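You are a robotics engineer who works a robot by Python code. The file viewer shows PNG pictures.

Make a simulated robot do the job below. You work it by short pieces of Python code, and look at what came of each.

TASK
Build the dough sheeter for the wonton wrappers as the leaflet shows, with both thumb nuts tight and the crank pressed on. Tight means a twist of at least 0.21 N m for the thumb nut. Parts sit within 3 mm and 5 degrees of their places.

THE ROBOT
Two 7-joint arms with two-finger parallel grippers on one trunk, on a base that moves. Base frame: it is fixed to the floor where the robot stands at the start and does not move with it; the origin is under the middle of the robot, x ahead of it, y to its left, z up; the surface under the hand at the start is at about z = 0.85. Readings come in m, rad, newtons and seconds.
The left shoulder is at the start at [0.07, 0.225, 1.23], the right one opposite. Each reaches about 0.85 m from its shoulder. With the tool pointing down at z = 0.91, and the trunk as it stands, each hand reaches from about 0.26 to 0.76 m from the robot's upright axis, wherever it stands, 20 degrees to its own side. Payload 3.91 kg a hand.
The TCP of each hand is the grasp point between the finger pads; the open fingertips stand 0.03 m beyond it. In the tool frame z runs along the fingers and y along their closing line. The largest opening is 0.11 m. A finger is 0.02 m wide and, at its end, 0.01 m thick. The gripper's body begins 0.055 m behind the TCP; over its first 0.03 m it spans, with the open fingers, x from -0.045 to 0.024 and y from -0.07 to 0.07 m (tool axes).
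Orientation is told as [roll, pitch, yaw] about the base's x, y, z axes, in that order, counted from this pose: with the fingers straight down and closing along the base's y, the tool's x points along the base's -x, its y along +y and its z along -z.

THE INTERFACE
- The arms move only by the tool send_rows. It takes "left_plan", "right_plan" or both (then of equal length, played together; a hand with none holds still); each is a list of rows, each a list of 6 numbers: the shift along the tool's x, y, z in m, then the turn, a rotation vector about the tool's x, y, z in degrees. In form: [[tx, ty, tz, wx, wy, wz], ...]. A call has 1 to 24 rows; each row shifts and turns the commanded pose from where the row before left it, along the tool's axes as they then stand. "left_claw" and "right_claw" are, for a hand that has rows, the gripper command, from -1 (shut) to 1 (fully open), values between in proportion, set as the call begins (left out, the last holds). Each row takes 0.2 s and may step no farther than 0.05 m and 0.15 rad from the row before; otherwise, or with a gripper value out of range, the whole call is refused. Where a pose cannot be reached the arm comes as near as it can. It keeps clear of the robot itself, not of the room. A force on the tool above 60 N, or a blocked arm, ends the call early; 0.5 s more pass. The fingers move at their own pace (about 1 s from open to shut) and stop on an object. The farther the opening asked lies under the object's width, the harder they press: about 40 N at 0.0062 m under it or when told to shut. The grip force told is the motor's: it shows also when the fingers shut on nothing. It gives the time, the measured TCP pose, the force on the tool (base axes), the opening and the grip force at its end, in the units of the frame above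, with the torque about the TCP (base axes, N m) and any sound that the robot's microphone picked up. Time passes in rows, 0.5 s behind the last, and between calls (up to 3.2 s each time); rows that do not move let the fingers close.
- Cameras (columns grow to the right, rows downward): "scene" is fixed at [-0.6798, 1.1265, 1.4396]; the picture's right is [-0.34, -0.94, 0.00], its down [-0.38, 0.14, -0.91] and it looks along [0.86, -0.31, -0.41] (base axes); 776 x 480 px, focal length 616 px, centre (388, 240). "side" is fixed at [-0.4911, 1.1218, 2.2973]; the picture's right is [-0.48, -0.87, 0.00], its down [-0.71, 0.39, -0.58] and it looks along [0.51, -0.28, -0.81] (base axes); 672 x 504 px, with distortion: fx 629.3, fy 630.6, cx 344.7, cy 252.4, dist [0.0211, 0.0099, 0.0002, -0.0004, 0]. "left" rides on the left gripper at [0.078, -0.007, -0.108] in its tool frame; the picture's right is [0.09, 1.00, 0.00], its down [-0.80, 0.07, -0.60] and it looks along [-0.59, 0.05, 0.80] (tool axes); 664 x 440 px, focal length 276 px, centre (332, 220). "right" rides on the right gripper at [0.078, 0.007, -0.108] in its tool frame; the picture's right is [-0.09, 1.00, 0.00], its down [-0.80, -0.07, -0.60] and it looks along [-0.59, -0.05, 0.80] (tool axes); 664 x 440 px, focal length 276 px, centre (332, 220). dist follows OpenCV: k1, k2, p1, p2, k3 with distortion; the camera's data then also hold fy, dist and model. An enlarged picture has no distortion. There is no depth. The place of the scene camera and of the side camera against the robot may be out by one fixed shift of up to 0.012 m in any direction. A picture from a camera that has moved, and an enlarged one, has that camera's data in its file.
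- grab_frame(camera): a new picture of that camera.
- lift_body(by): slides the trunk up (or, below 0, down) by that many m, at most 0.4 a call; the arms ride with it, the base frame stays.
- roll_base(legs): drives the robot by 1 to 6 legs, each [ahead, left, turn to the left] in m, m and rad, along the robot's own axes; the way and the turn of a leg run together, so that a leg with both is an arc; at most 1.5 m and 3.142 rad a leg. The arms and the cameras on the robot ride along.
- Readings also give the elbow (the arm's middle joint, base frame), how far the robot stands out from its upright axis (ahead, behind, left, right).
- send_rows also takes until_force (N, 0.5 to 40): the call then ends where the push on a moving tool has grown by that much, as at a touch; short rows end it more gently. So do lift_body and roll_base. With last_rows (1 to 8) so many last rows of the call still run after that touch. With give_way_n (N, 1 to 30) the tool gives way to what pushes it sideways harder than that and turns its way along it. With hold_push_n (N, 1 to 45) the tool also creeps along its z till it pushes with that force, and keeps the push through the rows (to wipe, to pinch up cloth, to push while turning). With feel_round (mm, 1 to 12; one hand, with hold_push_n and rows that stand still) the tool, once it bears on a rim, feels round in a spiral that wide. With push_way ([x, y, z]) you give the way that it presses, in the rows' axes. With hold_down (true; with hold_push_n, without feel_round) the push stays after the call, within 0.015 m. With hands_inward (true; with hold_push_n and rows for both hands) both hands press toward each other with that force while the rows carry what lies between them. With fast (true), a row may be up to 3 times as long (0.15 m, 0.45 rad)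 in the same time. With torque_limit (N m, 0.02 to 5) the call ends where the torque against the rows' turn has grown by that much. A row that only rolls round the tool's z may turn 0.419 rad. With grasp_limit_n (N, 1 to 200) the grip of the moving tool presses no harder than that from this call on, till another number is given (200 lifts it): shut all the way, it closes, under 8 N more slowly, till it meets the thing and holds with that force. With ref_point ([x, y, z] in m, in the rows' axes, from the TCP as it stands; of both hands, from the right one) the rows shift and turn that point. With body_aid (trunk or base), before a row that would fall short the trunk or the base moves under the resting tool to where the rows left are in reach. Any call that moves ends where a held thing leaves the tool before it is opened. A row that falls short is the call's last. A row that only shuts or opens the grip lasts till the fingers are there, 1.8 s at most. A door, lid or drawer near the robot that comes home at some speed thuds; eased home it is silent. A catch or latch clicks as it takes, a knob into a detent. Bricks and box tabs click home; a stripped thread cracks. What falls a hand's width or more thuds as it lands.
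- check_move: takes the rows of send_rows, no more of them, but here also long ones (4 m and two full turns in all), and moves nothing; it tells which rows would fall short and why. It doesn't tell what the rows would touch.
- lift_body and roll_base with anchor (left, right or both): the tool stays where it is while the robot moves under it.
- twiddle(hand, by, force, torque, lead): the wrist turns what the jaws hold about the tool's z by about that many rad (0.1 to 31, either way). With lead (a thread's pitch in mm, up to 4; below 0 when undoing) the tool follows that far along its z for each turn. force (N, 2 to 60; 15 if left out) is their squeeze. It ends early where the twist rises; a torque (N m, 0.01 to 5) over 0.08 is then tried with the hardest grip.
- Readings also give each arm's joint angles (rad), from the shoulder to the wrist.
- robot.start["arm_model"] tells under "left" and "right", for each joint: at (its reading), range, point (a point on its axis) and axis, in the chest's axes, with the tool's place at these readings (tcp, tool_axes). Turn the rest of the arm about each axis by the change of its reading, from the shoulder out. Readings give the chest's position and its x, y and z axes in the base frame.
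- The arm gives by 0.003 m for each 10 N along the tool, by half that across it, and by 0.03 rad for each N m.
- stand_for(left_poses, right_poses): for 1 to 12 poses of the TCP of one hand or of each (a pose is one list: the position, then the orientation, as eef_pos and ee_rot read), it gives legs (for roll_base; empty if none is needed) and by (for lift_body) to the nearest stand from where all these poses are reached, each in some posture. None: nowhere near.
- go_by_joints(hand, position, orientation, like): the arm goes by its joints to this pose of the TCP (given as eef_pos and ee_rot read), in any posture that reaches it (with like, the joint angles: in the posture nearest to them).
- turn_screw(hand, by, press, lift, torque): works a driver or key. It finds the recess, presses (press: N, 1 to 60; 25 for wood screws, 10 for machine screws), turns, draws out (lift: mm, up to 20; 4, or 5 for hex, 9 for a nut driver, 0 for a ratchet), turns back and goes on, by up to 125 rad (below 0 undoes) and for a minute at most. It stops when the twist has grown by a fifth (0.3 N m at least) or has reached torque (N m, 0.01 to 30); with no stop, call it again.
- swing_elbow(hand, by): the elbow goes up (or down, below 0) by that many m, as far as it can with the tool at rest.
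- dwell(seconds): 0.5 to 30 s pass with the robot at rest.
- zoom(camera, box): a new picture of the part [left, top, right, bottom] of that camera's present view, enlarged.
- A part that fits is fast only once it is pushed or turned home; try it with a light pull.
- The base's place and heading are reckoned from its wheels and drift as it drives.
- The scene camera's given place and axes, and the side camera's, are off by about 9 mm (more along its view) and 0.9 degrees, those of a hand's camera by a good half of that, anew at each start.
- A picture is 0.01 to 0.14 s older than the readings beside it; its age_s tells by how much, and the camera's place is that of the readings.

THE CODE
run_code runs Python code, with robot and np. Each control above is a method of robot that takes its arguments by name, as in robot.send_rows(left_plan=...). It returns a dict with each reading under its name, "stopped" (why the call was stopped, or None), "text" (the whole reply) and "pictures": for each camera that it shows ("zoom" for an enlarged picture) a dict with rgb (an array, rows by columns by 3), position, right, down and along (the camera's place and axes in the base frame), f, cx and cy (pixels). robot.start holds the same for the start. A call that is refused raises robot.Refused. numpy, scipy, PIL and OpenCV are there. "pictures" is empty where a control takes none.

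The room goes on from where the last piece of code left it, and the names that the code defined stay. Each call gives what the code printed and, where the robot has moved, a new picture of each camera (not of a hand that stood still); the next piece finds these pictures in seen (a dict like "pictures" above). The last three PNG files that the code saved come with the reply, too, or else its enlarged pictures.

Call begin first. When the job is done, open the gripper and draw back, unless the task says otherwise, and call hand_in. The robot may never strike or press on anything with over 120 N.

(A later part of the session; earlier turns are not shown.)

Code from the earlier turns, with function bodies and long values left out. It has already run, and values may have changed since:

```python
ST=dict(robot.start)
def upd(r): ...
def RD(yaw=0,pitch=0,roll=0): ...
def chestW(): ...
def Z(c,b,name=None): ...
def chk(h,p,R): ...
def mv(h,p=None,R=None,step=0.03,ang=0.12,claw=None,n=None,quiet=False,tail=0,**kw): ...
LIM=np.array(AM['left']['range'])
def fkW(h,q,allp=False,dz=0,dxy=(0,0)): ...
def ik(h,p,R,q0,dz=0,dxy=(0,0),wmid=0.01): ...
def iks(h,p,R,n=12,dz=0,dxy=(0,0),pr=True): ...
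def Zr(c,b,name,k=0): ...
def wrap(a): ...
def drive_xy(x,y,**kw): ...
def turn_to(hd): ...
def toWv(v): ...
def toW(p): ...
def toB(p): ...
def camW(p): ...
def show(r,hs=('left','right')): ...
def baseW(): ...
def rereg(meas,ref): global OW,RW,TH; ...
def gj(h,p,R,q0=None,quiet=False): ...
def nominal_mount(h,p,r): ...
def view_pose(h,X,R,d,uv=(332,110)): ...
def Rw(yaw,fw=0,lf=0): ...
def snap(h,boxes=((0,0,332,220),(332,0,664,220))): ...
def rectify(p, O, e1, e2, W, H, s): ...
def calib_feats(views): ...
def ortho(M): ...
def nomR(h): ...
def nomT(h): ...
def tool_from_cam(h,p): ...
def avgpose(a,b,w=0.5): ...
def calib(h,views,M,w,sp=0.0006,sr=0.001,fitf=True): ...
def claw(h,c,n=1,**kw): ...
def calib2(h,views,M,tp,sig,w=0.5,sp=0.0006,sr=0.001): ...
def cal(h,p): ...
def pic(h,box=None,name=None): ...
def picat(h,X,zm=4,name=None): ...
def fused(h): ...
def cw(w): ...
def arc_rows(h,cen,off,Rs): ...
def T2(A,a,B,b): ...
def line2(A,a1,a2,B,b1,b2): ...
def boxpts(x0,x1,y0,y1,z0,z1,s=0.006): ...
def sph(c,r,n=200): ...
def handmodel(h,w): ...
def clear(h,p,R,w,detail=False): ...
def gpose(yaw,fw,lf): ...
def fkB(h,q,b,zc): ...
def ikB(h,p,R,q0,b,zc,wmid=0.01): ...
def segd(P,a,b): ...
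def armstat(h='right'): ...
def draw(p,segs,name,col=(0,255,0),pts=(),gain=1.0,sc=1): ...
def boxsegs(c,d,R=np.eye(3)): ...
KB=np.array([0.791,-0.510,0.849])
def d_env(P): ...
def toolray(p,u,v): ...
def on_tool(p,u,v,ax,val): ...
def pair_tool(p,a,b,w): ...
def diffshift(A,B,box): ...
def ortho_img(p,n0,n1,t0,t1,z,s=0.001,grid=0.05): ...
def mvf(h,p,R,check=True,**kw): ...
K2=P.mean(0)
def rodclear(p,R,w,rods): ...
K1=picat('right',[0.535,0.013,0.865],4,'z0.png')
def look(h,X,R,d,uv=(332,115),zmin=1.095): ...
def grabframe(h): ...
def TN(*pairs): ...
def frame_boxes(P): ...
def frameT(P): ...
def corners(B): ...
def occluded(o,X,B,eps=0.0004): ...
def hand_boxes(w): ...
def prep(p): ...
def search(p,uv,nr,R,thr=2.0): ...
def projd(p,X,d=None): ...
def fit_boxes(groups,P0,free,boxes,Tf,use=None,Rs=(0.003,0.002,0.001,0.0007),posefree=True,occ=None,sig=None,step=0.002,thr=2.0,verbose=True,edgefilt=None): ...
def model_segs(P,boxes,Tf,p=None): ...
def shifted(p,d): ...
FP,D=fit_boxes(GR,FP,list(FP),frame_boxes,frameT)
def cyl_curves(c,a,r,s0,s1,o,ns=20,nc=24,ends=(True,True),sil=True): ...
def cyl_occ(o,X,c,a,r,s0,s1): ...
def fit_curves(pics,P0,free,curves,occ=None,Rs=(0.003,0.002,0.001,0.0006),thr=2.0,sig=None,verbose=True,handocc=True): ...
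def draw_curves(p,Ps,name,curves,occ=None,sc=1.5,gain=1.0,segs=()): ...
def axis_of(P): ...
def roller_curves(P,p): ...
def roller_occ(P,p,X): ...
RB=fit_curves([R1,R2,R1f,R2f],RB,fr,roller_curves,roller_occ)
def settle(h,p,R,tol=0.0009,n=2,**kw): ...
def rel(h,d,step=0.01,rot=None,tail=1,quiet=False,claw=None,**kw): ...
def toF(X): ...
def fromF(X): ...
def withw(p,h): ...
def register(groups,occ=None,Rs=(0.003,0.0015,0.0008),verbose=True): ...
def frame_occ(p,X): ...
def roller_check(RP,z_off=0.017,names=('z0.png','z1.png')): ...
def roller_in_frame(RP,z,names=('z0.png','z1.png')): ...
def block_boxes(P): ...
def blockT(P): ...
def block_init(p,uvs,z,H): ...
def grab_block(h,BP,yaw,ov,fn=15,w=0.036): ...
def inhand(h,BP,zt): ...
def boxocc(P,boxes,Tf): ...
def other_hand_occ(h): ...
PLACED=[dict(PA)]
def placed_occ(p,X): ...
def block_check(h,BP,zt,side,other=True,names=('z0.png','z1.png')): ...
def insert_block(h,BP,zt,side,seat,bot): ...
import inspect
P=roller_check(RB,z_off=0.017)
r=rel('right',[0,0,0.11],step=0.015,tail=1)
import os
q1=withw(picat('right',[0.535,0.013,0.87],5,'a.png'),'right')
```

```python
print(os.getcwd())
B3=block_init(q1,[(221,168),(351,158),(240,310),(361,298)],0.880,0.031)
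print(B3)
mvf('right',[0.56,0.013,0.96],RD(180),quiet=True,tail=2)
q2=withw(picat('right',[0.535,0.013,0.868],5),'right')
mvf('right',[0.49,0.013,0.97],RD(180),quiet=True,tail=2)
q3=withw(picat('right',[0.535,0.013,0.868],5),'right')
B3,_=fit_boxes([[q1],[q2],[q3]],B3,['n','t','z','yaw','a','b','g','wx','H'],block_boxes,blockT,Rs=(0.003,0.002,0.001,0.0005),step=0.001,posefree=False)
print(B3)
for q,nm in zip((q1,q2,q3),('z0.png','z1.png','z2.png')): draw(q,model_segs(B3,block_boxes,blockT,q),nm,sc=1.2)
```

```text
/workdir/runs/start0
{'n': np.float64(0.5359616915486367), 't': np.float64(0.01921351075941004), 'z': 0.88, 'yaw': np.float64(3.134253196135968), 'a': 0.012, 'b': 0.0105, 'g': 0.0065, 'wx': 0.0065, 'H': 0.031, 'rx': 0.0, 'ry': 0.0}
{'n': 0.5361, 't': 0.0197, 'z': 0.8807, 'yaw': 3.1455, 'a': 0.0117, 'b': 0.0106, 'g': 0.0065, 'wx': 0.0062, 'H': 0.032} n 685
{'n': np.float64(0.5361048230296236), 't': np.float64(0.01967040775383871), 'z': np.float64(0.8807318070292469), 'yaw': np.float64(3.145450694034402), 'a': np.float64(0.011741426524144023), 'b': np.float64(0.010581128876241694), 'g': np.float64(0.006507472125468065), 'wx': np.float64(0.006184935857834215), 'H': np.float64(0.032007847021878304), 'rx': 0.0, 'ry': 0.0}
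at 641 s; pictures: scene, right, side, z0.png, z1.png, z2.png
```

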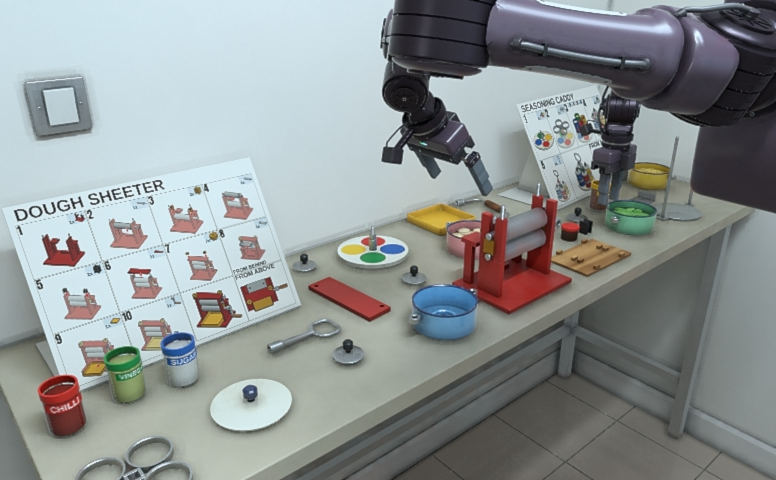

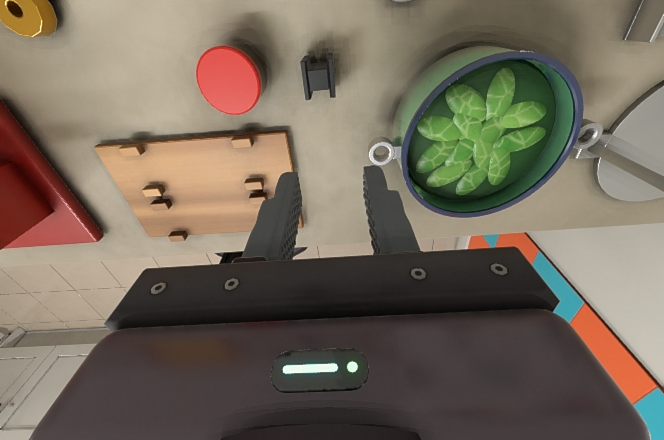

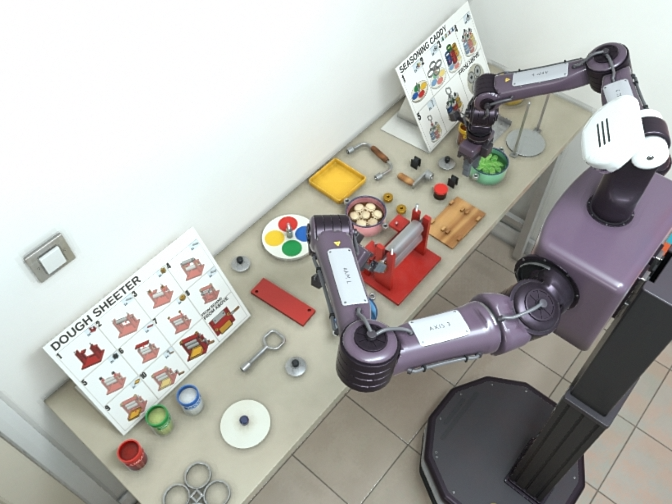

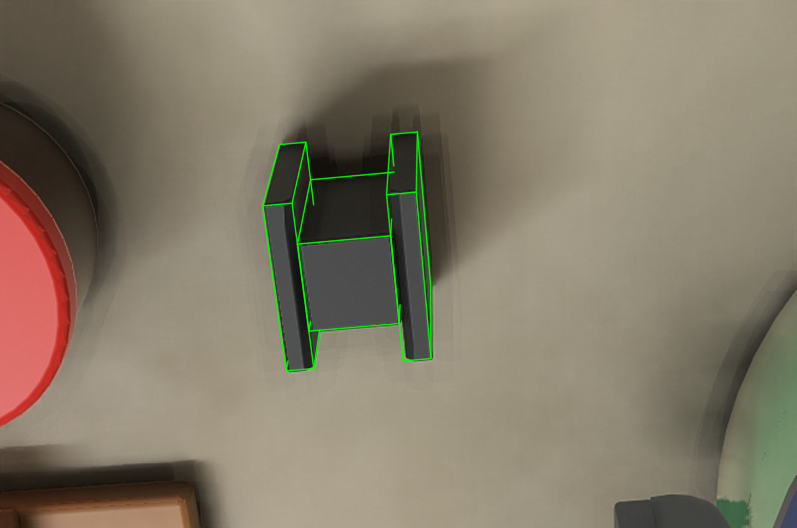

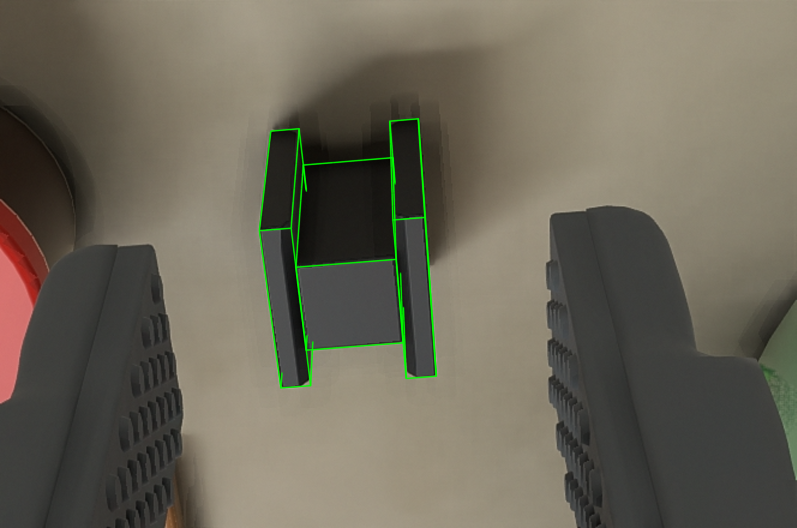

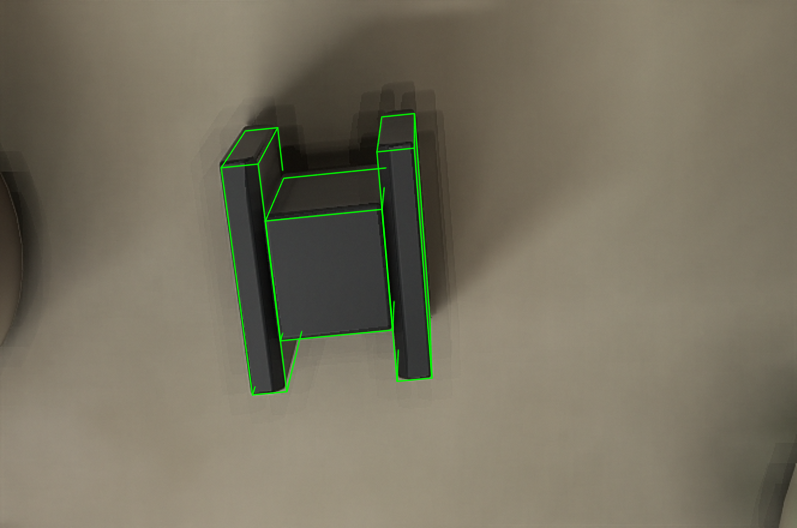

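```python
mvf('right',[B3['n'],B3['t'],0.96],RD(180),quiet=True,tail=0)
H1=grab_block('right',B3,180.2,0.011,fn=15,w=0.034)
```

```text
{'n': 0.5356, 't': 0.0198, 'yaw': 3.148} n 354
move [-0.0006 -0.0006 -0.0281] 0.34092728543092143
t=648.4 stop=None
 right pW=[0.5352 0.0186 0.901 ] rpyW=[   0.06    0.06 -179.45] F=[ 0.1 -0.4  0.5] T=[-0.02 -0.01 -0.02] w=0.0206 g=12.2 q=[ 1.51  0.73 -2.17  1.17 -0.95  0.19 -1.06]
((0, 0), 0.992)
t=653.8 stop=None
 right pW=[0.5357 0.0184 0.9196] rpyW=[   0.34    0.11 -179.4 ] F=[0.5 0.4 0.2] T=[-0.02 -0.02 -0.02] w=0.0206 g=12.2 q=[ 1.55  0.75 -2.16  1.21 -1.    0.18 -1.05]
((0, 0), 0.957)
at 654 s; pictures: scene, right, side, z1.png
```

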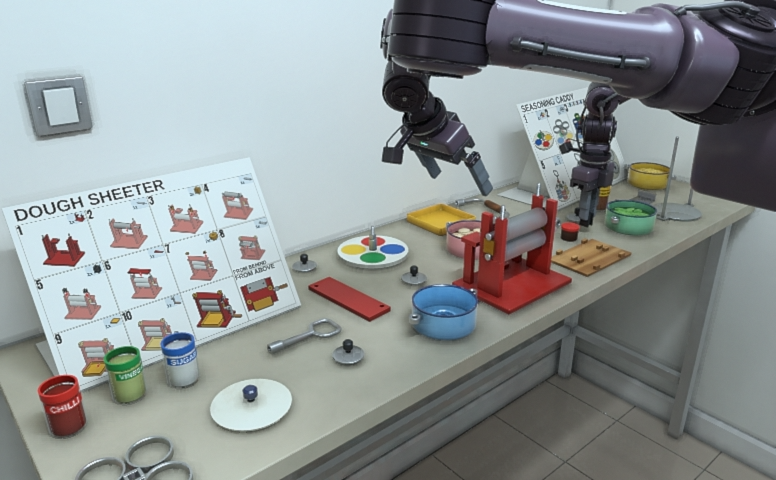

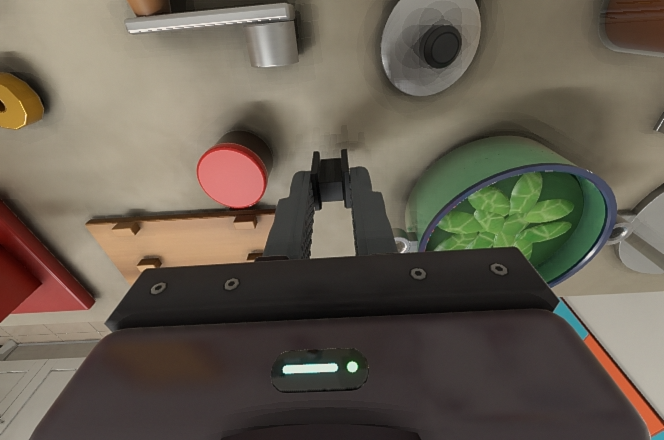

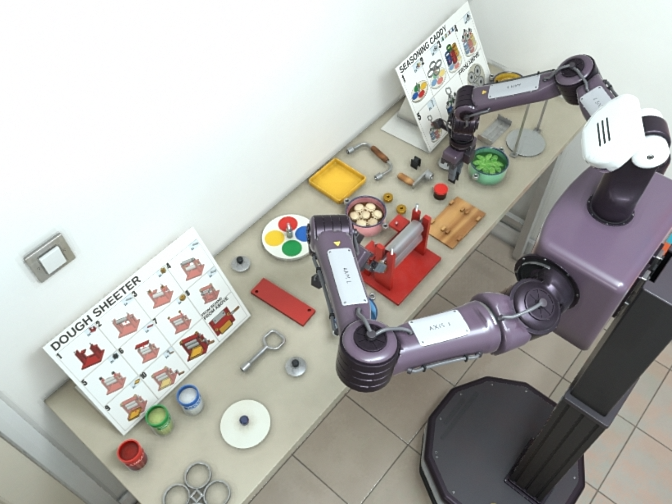

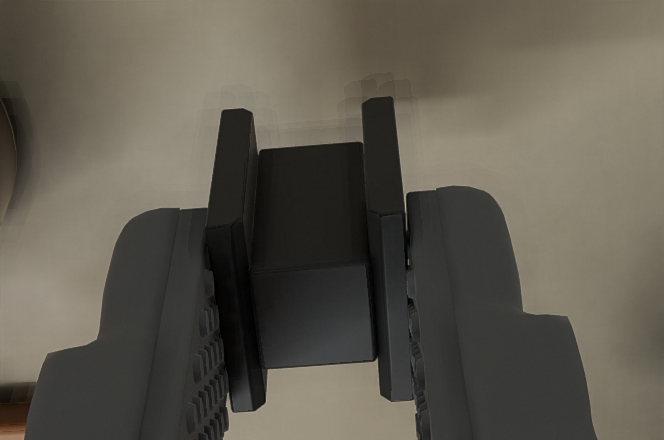

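View /workdir/runs/start0/leaf.png

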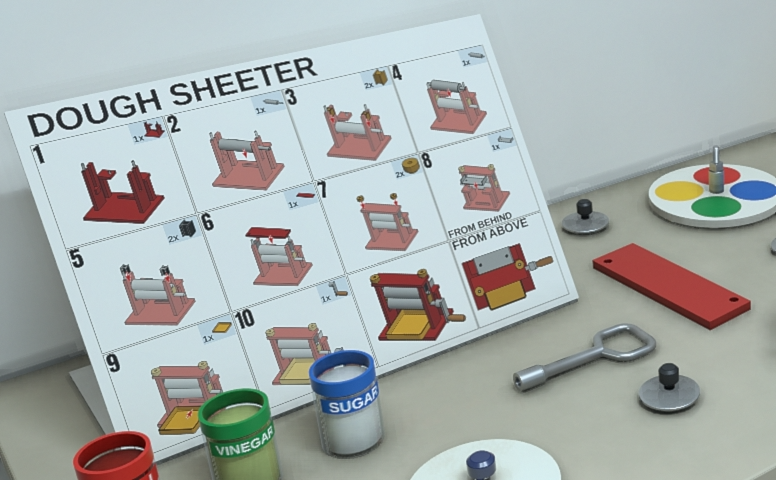

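```python
Rk=RD(180+np.degrees(FP['yaw']))
mvf('right',[0.53,0.02,1.115],Rk,step=0.025,quiet=True)
XR=fromF([0,-0.076,1.115])
mvf('right',XR,Rk,step=0.025,tail=2)
print(look('left',[0.465,0.30,1.02],Rw(-90,0,-45),0.34,(332,130),zmin=1.09))
show(upd(robot.dwell(seconds=0.5)),('left','right'))
P,bot=block_check('right',B3,0.020,-1)
```

```text
t=659.1 stop=None
 right pW=[0.4617 0.298  1.1182] rpyW=[  -0.46    0.   -179.45] F=[0.  0.8 0.5] T=[-0.   -0.01 -0.01] w=0.0206 g=12.1 q=[ 1.99  0.39 -1.97  1.75 -1.26  0.33 -0.24]
  fused [0.4619 0.298  1.119 ] err mm [-4.4  0.3  4. ] deg [ 0.44 -0.03  0.17]
True
t=661.6 stop=None
 left pW=[0.4605 0.4714 1.151 ] rpyW=[ -0.17 -44.75 -89.96] F=[-0.5  0.1  0.8] T=[ 0.   -0.01  0.01] w=0.1101 g=0.0 q=[ 1.83  1.02 -1.91  1.93 -0.73  0.53  1.1 ]
 right pW=[0.4617 0.2988 1.1168] rpyW=[   0.      0.23 -179.51] F=[-0.3 -0.2 -0.2] T=[-0.01 -0.    0.02] w=0.0206 g=11.7 q=[ 1.98  0.39 -1.98  1.75 -1.26  0.32 -0.24]
{} n 1349
[[-0.2  0.1  0.3  1.3  0.4 -0.9]
 [-0.3 -0.2  1.1 -0.8  0.2  0.2]]
top [-0.0039  0.0018  1.0989] bottom [-0.0037  0.0019  1.0669] dyaw -0.08 up [-0.0039 -0.0027  1.    ] in tool [0.0007 0.     0.0191]
at 662 s; pictures: scene, right, left, side, z0.png, z1.png
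```

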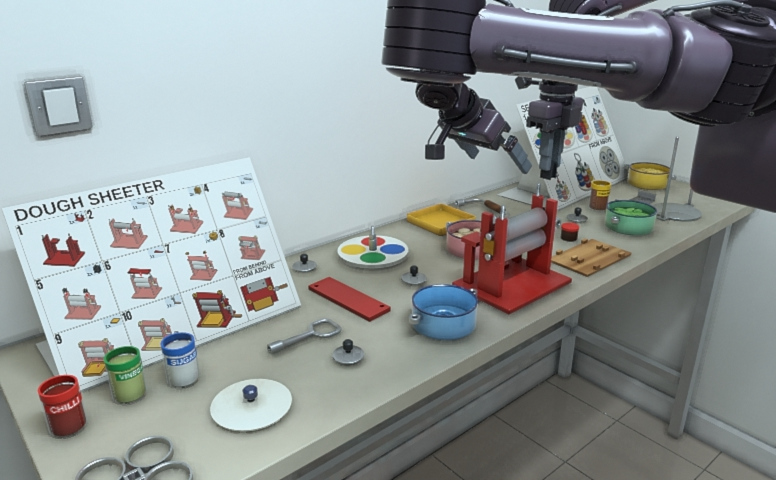

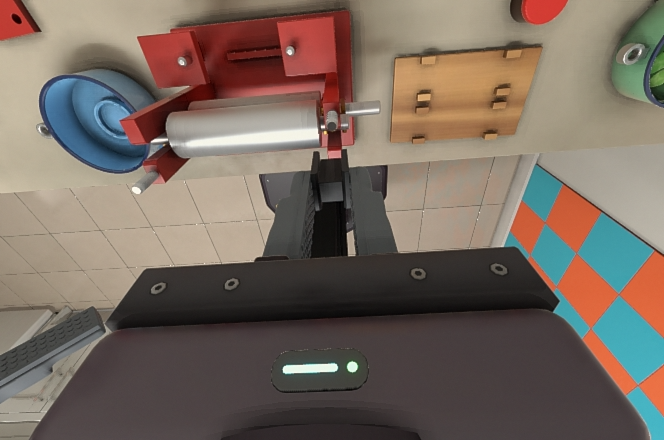

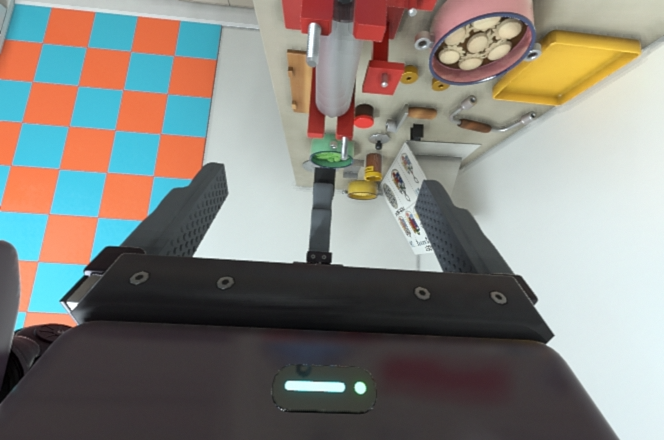

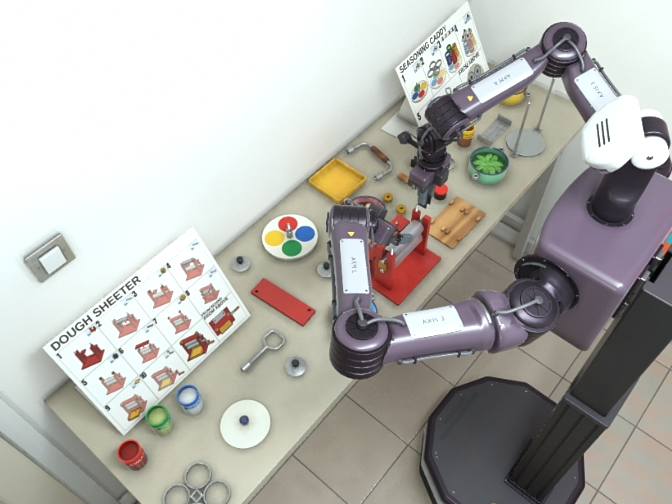

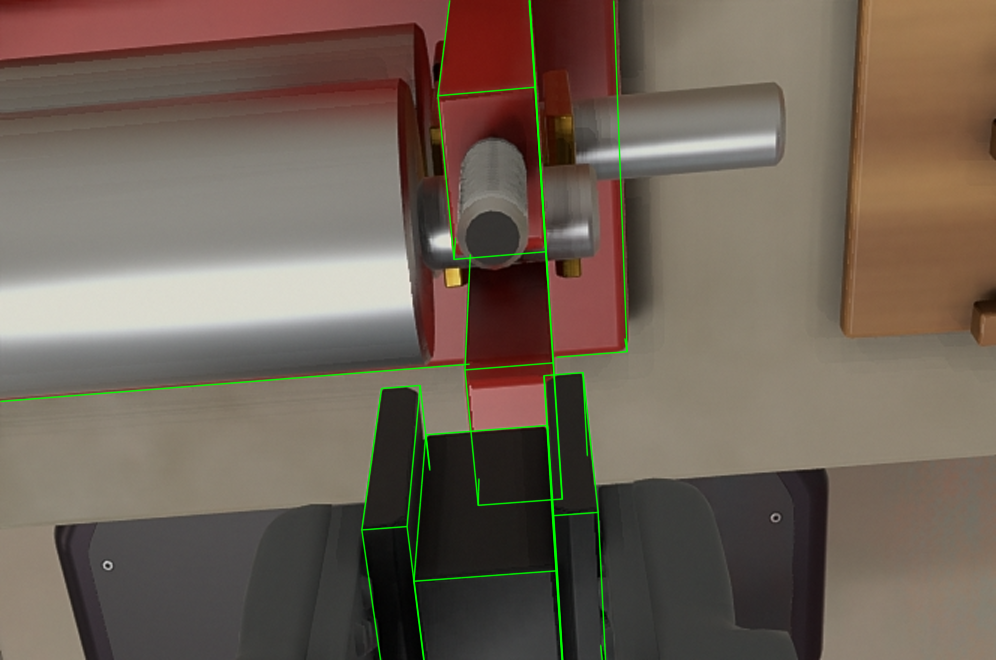

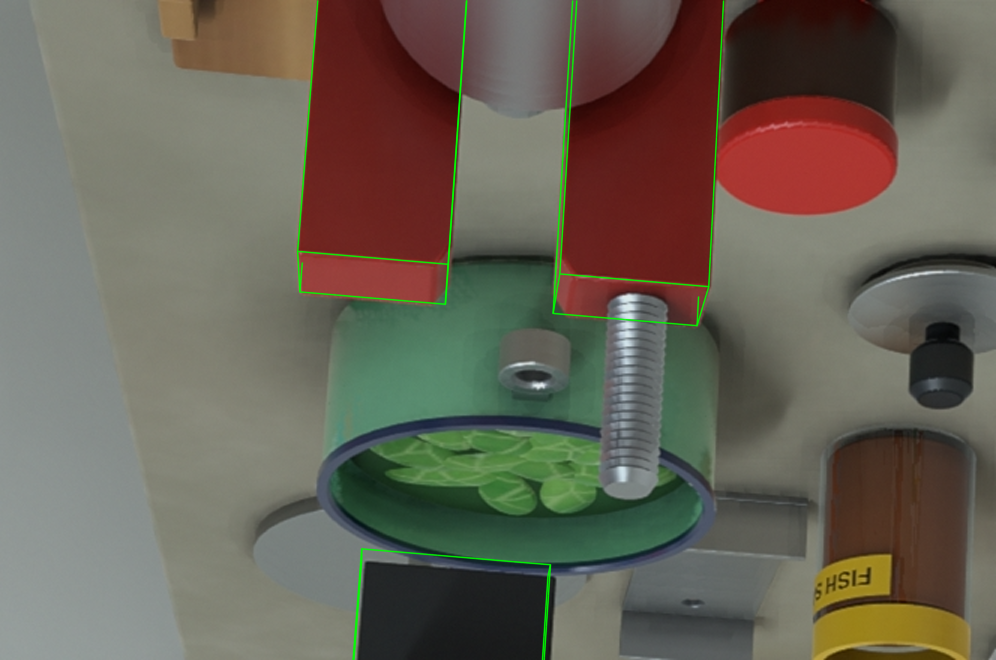

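```python
P=insert_block('right',B3,0.019,-1,0.9935,bot)
```

```text
{} n 908
[[-0.8  0.2 -0.6  0.8  0.  -0.5]
 [-0.3 -0.1  1.  -1.   0.1  0.2]]
top [ 0.0026 -0.0016  1.0597] bottom [ 0.0025 -0.0014  1.0277] dyaw 0.06 up [ 0.0022 -0.0039  1.    ] in tool [0.0012 0.0001 0.0179]
{} n 893
[[-0.1  0.3 -0.5  1.2 -0.3 -1. ]
 [-0.3 -0.1  1.  -1.1  0.1  0.3]]
top [-0.     -0.      1.0592] bottom [-0.0001  0.0001  1.0272] dyaw 0.03 up [ 0.0021 -0.0051  1.    ] in tool [0.0013 0.0001 0.0177]
t=668.1 stop=None
 right pW=[0.4662 0.2973 1.0582] rpyW=[  -0.11    0.29 -179.57] F=[ 0.3 -1.6 -0.4] T=[-0.04 -0.01 -0.02] w=0.0206 g=12.5 q=[ 1.86  0.37 -2.03  1.71 -1.18  0.22 -0.25]
t=669.3 stop=None
 right pW=[0.4656 0.2982 1.0504] rpyW=[  -0.11    0.29 -179.57] F=[-0.3 -0.7  0. ] T=[-0.02 -0.01 -0.01] w=0.0206 g=11.1 q=[ 1.85  0.36 -2.04  1.7  -1.17  0.2  -0.25]
t=671.6 stop=stopped in row 9 (right hand): the force on the tool changed by as much as was asked; the commanded pose now lies on the row's line, as far along as the tool got
 right pW=[0.4648 0.2986 1.0439] rpyW=[  -0.11    0.17 -179.57] F=[-0.2 -0.7 -1.3] T=[-0.02  0.04  0.01] w=0.0206 g=12.2 q=[ 1.83  0.36 -2.04  1.7  -1.16  0.19 -0.26]
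 >stopped in row 9 (right hand): the force on the tool changed by as much as was asked; the commanded pose now lies on the row's line, as far along as the tool got
{} n 821
[[ 0.5  0.1 -0.8 -0.1 -0.  -0.1]
 [-0.2 -0.   0.9 -1.   0.1  0. ]]
top [-0.0003  0.001   1.0241] bottom [-0.0003  0.0009  0.9921] dyaw -0.14 up [-0.0003  0.0016  1.    ] in tool [ 0.0008 -0.0001  0.019 ]
at 672 s; pictures: scene, right, side, z0.png, z1.png
```

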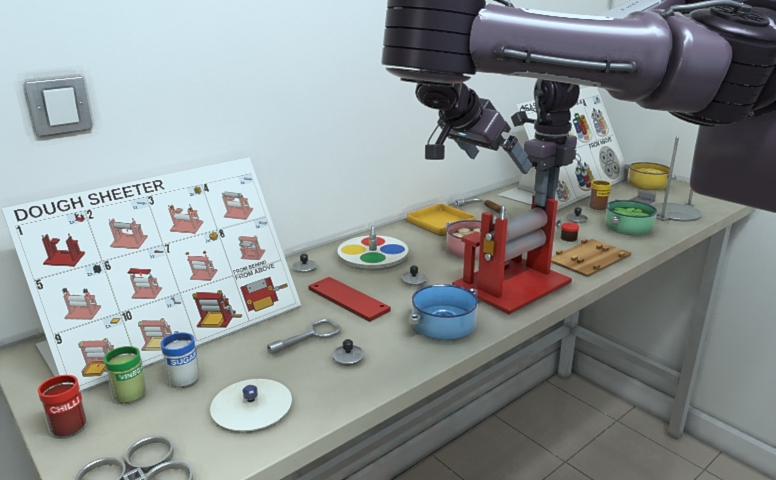

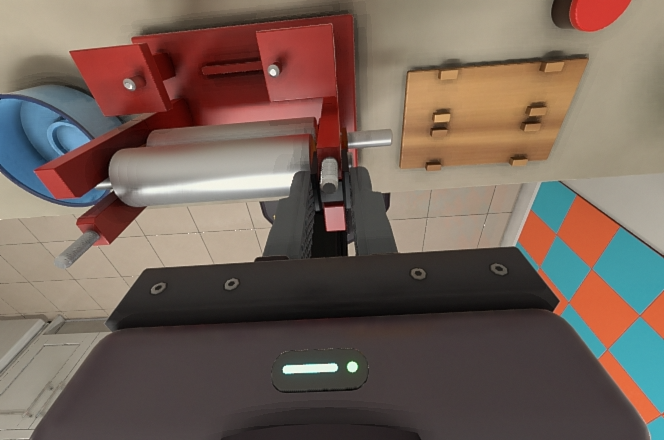

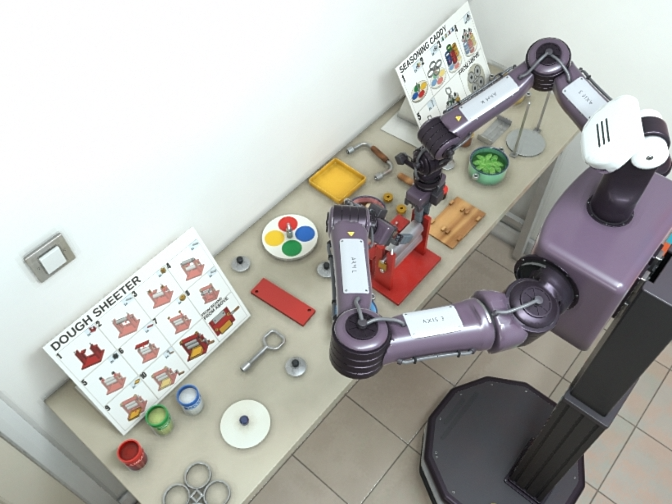

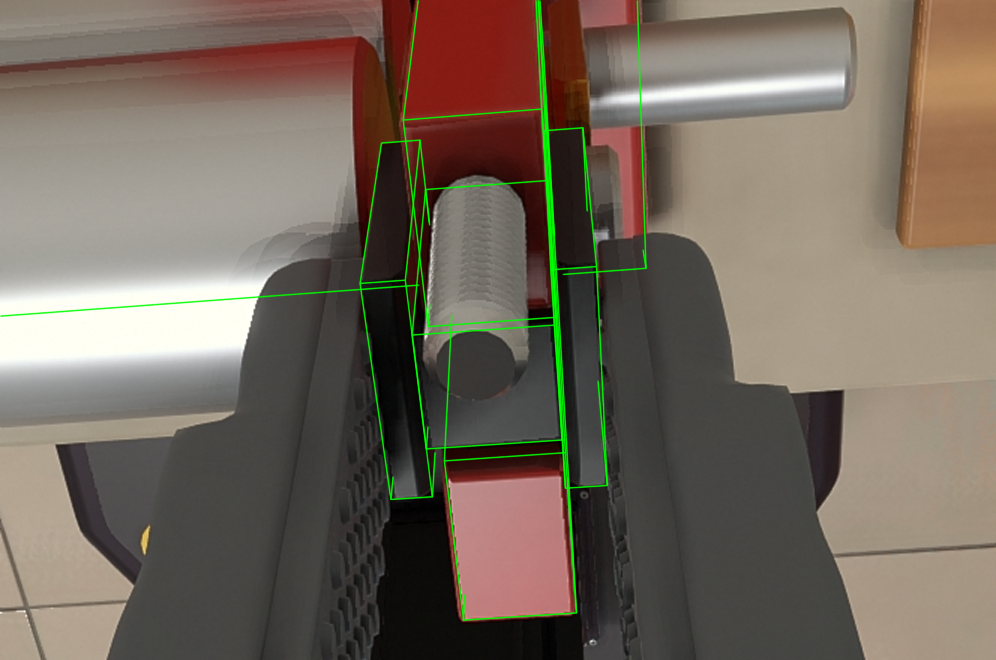

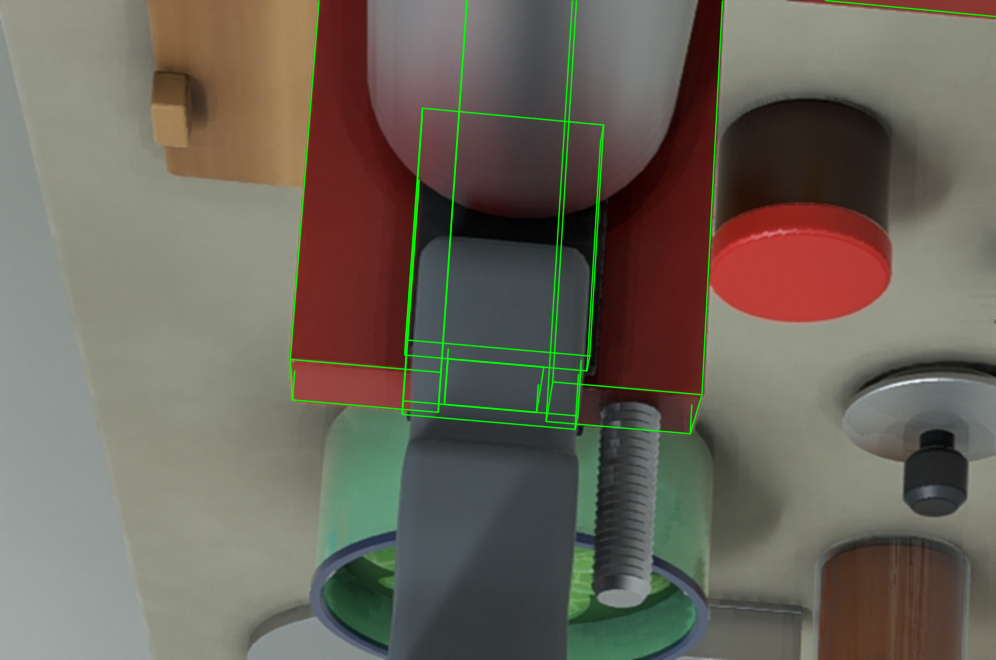

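```python
r=claw('right',cw(0.032),5);show(r,('right',))
r=rel('right',[0,0,0.075],step=0.01,tail=1)
PLACED.append(dict(P,z=1.025))
pic('left',[250,60,420,180],'a.png')
print(baseW(),chestW())
```

```text
t=673.1 stop=None
 right pW=[0.4649 0.2991 1.0437] rpyW=[  -0.11    0.17 -179.57] F=[0.1 0.2 0.2] T=[ 0.    0.   -0.02] w=0.0328 g=0.0 q=[ 1.83  0.36 -2.04  1.7  -1.16  0.19 -0.26]
t=675.6 stop=None
 right pW=[0.4651 0.2971 1.1202] rpyW=[  -0.11    0.17 -179.57] F=[ 0.5 -0.   1. ] T=[ 0.01 -0.04  0.02] w=0.0328 g=0.0 q=[ 2.01  0.39 -2.    1.76 -1.24  0.34 -0.23]
[-0.0061  0.3643  0.007 ] (array([-0.005 ,  0.3697,  1.3479]), array([[ 1.    , -0.0058,  0.0042],
       [ 0.0058,  1.    ,  0.0009],
       [-0.0042, -0.0009,  1.    ]]))
at 676 s; pictures: scene, right, side, a.png
```

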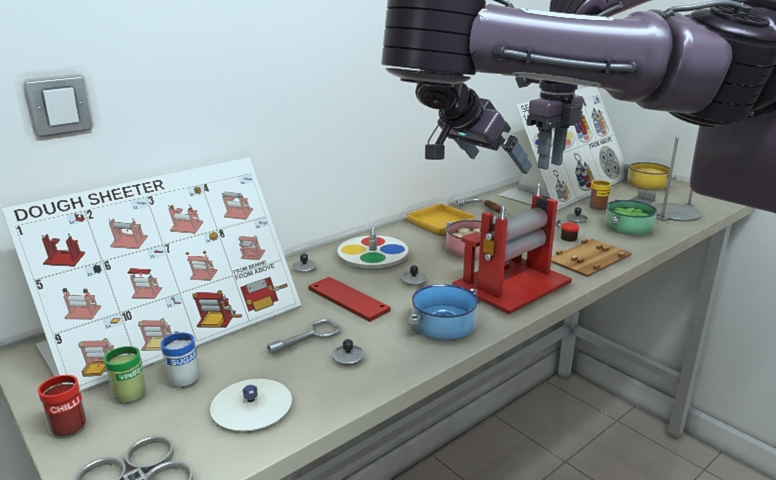

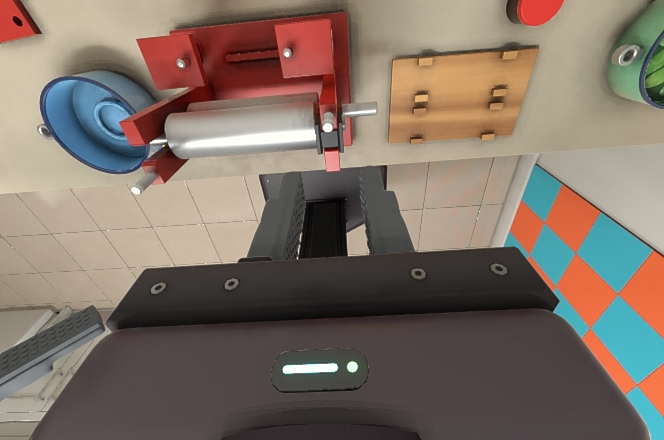

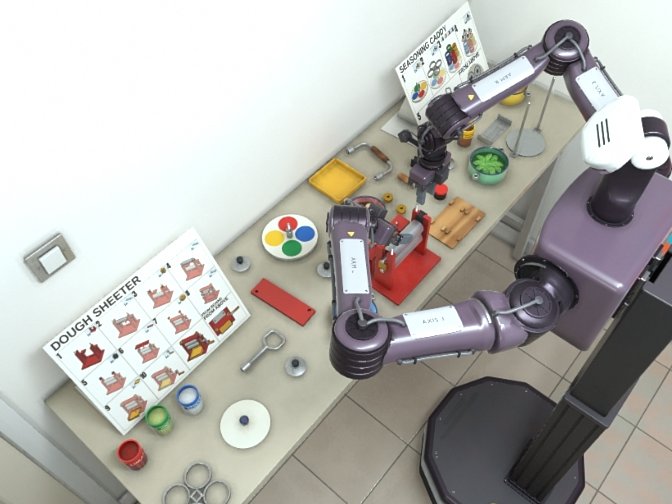

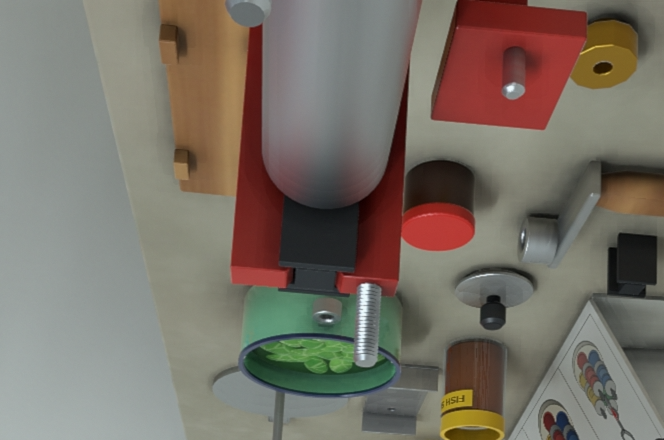

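```python
for k in ['OBS','ROD','LEAF','LF','LEAF2','SL']:
    if k in globals(): print(k,globals()[k])
q0=np.array(ST['right_joint angles'])
for dz,dx in [(0,0),(-0.1,0),(0,0.08),(0,0.12),(-0.05,0.1)]:
    for yaw in (180,):
        q,e,m=ik('right',np.array([0.665,0.028,0.90]),RD(yaw),q0,dz,(dx,0))
        print(dz,dx,yaw,q.round(2),round(e,3),round(m,2),fkW('right',q,True,dz,(dx,0))[2][3].round(2))
print(clear('right',np.array([0.665,0.028,0.90]),RD(180),0.034,True))
```

```text
ROD [array([ 0.455, -0.357,  1.063]), array([ 0.455, -0.213,  1.063])]
0 0 180 [ 1.31  0.18 -2.57  0.22 -0.78  0.84 -0.99] 0.211 0.0 [0.35 0.1  1.25]
-0.1 0 180 [ 1.51  0.19 -2.57  0.31 -1.02  0.9  -1.14] 0.054 0.0 [0.36 0.1  1.21]
0 0.08 180 [ 1.34  0.54 -1.88  0.75 -1.13  0.17 -1.29] 0.0 0.34 [0.4  0.01 1.28]
0 0.12 180 [ 1.35  0.72 -1.85  1.05 -1.12  0.05 -1.19] 0.0 0.35 [ 0.42 -0.04  1.29]
-0.05 0.1 180 [ 1.5   0.69 -1.96  1.06 -1.16  0.16 -1.15] 0.0 0.31 [ 0.41 -0.03  1.27]
[(np.float64(0.3), ('cam', 'leaf')), (np.float64(21.7), ('fing', 'leaf')), (np.float64(48.8), ('body', 'leaf')), (np.float64(56.9), ('ring', 'leaf')), (np.float64(83.0), ('wrist', 'leaf')), (np.float64(93.2), ('box', 'leaf'))]
at 676 s; pictures: none, as the robot has not moved
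```

```python
print(LIM)
for z in (0.90,0.95,1.0,1.1):
    print(z,clear('right',np.array([0.665,0.028,z]),RD(0),0.034,True)[:4])
q0=np.array(ST['right_joint angles']);q0[6]+=2.2
for dz,dx in [(0,0.08),(0,0.12),(0,0.15)]:
    q,e,m=ik('right',np.array([0.665,0.028,0.90]),RD(0),q0,dz,(dx,0))
    print(dz,dx,q.round(2),round(e,3),round(m,2),fkW('right',q,True,dz,(dx,0))[2][3].round(2))
Z('side',[370,20,490,200],'a.png')
```

```text
[[-1.1519  2.9671]
 [-0.4014  2.5656]
 [-2.5656  2.5656]
 [ 0.0349  2.5133]
 [-1.4661  1.4661]
 [-2.0071  2.0071]
 [-3.002   3.002 ]]
0.9 [(np.float64(21.7), ('fing', 'leaf')), (np.float64(35.1), ('box', 'leaf')), (np.float64(48.8), ('body', 'leaf')), (np.float64(57.0), ('ring', 'leaf'))]
0.95 [(np.float64(45.4), ('fing', 'leaf')), (np.float64(58.7), ('box', 'leaf')), (np.float64(72.5), ('body', 'leaf')), (np.float64(80.7), ('ring', 'leaf'))]
1.0 [(np.float64(69.1), ('fing', 'leaf')), (np.float64(82.4), ('box', 'leaf')), (np.float64(96.2), ('body', 'leaf')), (np.float64(104.4), ('ring', 'leaf'))]
1.1 [(np.float64(116.5), ('fing', 'leaf')), (np.float64(129.8), ('box', 'leaf')), (np.float64(143.6), ('body', 'leaf')), (np.float64(153.7), ('ring', 'leaf'))]
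0 0.08 [ 1.32  0.54 -1.82  0.73 -1.16  0.13  1.82] 0.0 0.31 [0.4  0.01 1.28]
0 0.12 [ 1.32  0.72 -1.79  1.04 -1.14  0.02  1.93] 0.0 0.32 [ 0.41 -0.04  1.28]
0 0.15 [ 1.3   0.83 -1.77  1.22 -1.14 -0.04  1.98] 0.0 0.33 [ 0.42 -0.06  1.29]
at 676 s; pictures: a.png
```

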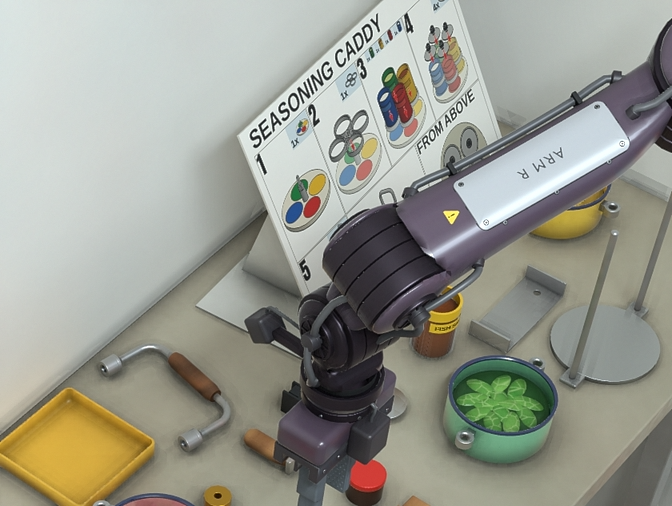

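```python
rel('right',[-0.03,-0.04,0.0],step=0.02,quiet=True)
r=drive_xy(0.104,0.364)
mvf('right',[0.50,0.26,1.12],RD(150),tail=2)
print(look('left',[0.465,0.45,1.0],Rw(-90,0,-35),0.30,(332,130),zmin=1.0))
show(upd(robot.dwell(seconds=0.5)),('left','right'))
```

```text
base [0.1034 0.3685 0.009 ] None
t=680.2 stop=None
 right pW=[0.4995 0.26   1.1197] rpyW=[  0.     0.23 149.83] F=[-0.4 -0.1 -0.3] T=[ 0.01 -0.    0.01] w=0.0328 g=0.1 q=[ 2.07  0.58 -1.99  2.1  -1.25  0.27  0.44]
  fused [0.4995 0.2596 1.1208] err mm [-0.5 -0.4  0.8] deg [-0.14 -0.25 -0.21]
True
t=683.0 stop=None
 left pW=[0.462  0.5643 1.1359] rpyW=[ -0.11 -34.95 -90.01] F=[-0.6  0.2  0.2] T=[ 0.03  0.03 -0.01] w=0.1101 g=0.1 q=[ 1.94  1.44 -1.92  2.28 -1.08  0.44  0.94]
 right pW=[0.4977 0.2605 1.1201] rpyW=[  0.     0.23 149.94] F=[-0.2  0.4 -0.1] T=[0.   0.01 0.02] w=0.0328 g=0.1 q=[ 2.06  0.58 -1.99  2.1  -1.25  0.27  0.44]
at 683 s; pictures: scene, right, left, side
```

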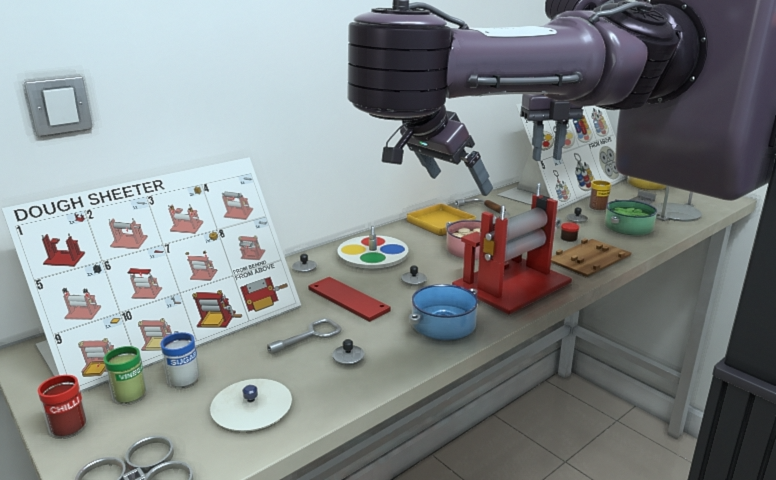

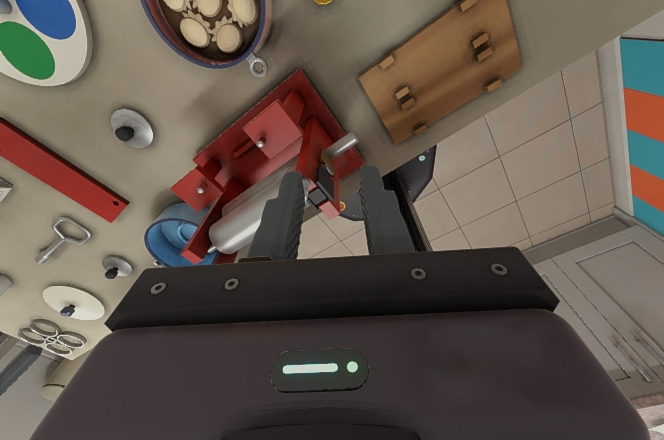

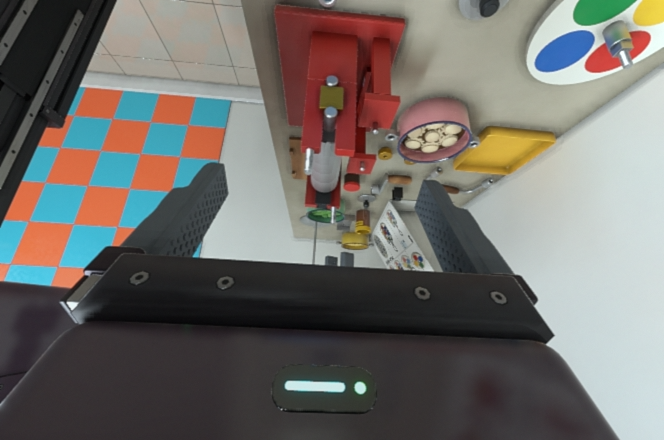

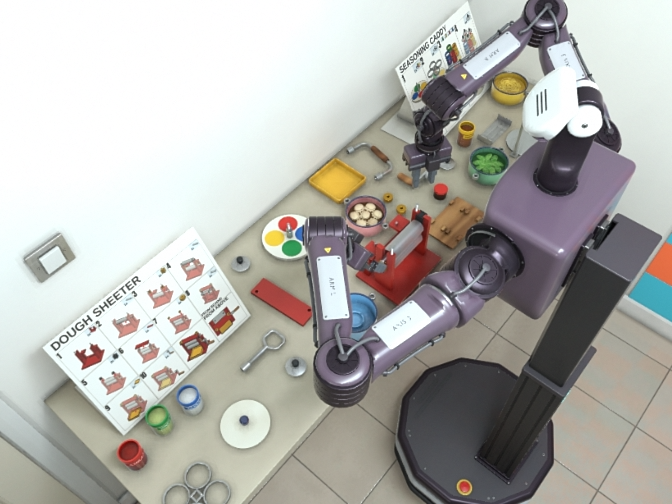

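```python
def rereg_frame(hs=('left','right'),Rs=(0.008,0.005,0.003,0.0015,0.0008),apply=True,occ=None,names=('z0.png','z1.png')):
    G=[[withw(picat(h,[FP['n'],FP['t'],0.95],2),h)] for h in hs]
    oc=placed_occ if occ is None else (lambda p,X:placed_occ(p,X)|occ(p,X))
    Q,_=fit_boxes(G,FP,['n','t','yaw'],frame_boxes,frameT,Rs=Rs,occ=oc,posefree=False,step=0.002)
    Q,D=fit_boxes(G,Q,['n','t','yaw'],frame_boxes,frameT,Rs=(0.0015,0.0008),occ=oc,posefree=True,step=0.002)
    for i,(g,nm) in enumerate(zip(G,names)):
        p=shifted(g[0],D[i]);draw(p,model_segs(Q,frame_boxes,frameT,p),nm,sc=1.2)
    L=np.array([[0,0.1,0],[0,-0.1,0],[0.1,0,0],[-0.1,0,0]])
    t1,R1=frameT(Q);t0,R0=frameT(FP)
    if apply: rereg(t1+L@R1.T,t0+L@R0.T)
    return Q
Q=rereg_frame()
```

```text
{'n': 0.4657, 't': 0.3743, 'yaw': 0.0092} n 1095
{'n': 0.4656, 't': 0.3742, 'yaw': 0.0095} n 1224
[[-0.3 -0.1  0.  -0.1 -0.5 -0.5]
 [ 0.3  0.1 -0.6 -0.5  0.9  0.2]]
rot -0.13990264099418398 shift [ 0.0002 -0.0005] resid [0. 0. 0. 0.]
at 683 s; pictures: z0.png, z1.png
```

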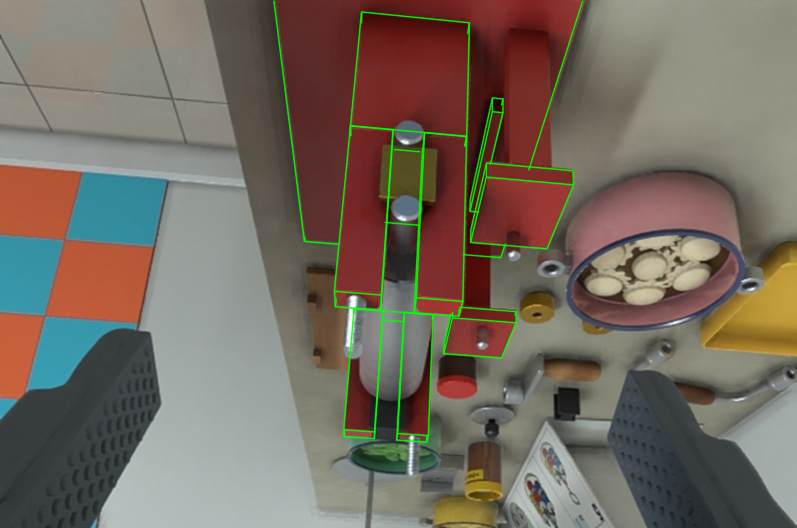

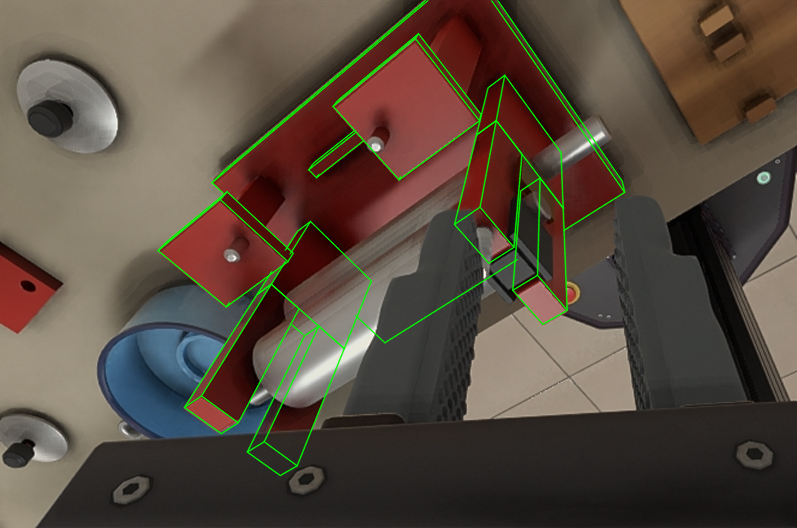

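```python
mvf('right',[0.58,0.14,1.11],RD(70),quiet=True,tail=0)
mvf('right',[0.655,0.03,1.02],RD(0),tail=2)
q1=withw(picat('right',[0.665,0.028,0.87],5,'a.png'),'right')
qc1=withw(picat('right',[0.62,0.07,0.86],2.5,'z0.png'),'right')
```

```text
t=689.4 stop=None
 right pW=[0.6555 0.0286 1.0212] rpyW=[-0.11 -0.11  0.14] F=[ 0.8 -0.2  0. ] T=[-0.01 -0.03 -0.01] w=0.0328 g=0.0 q=[ 1.76  0.8  -2.1   1.32 -1.21  0.22  2.1 ]
  fused [0.6555 0.0284 1.0217] err mm [ 0.5 -1.6  1.7] deg [-0.11 -0.15  0.1 ]
at 689 s; pictures: scene, right, side, a.png, z0.png
```

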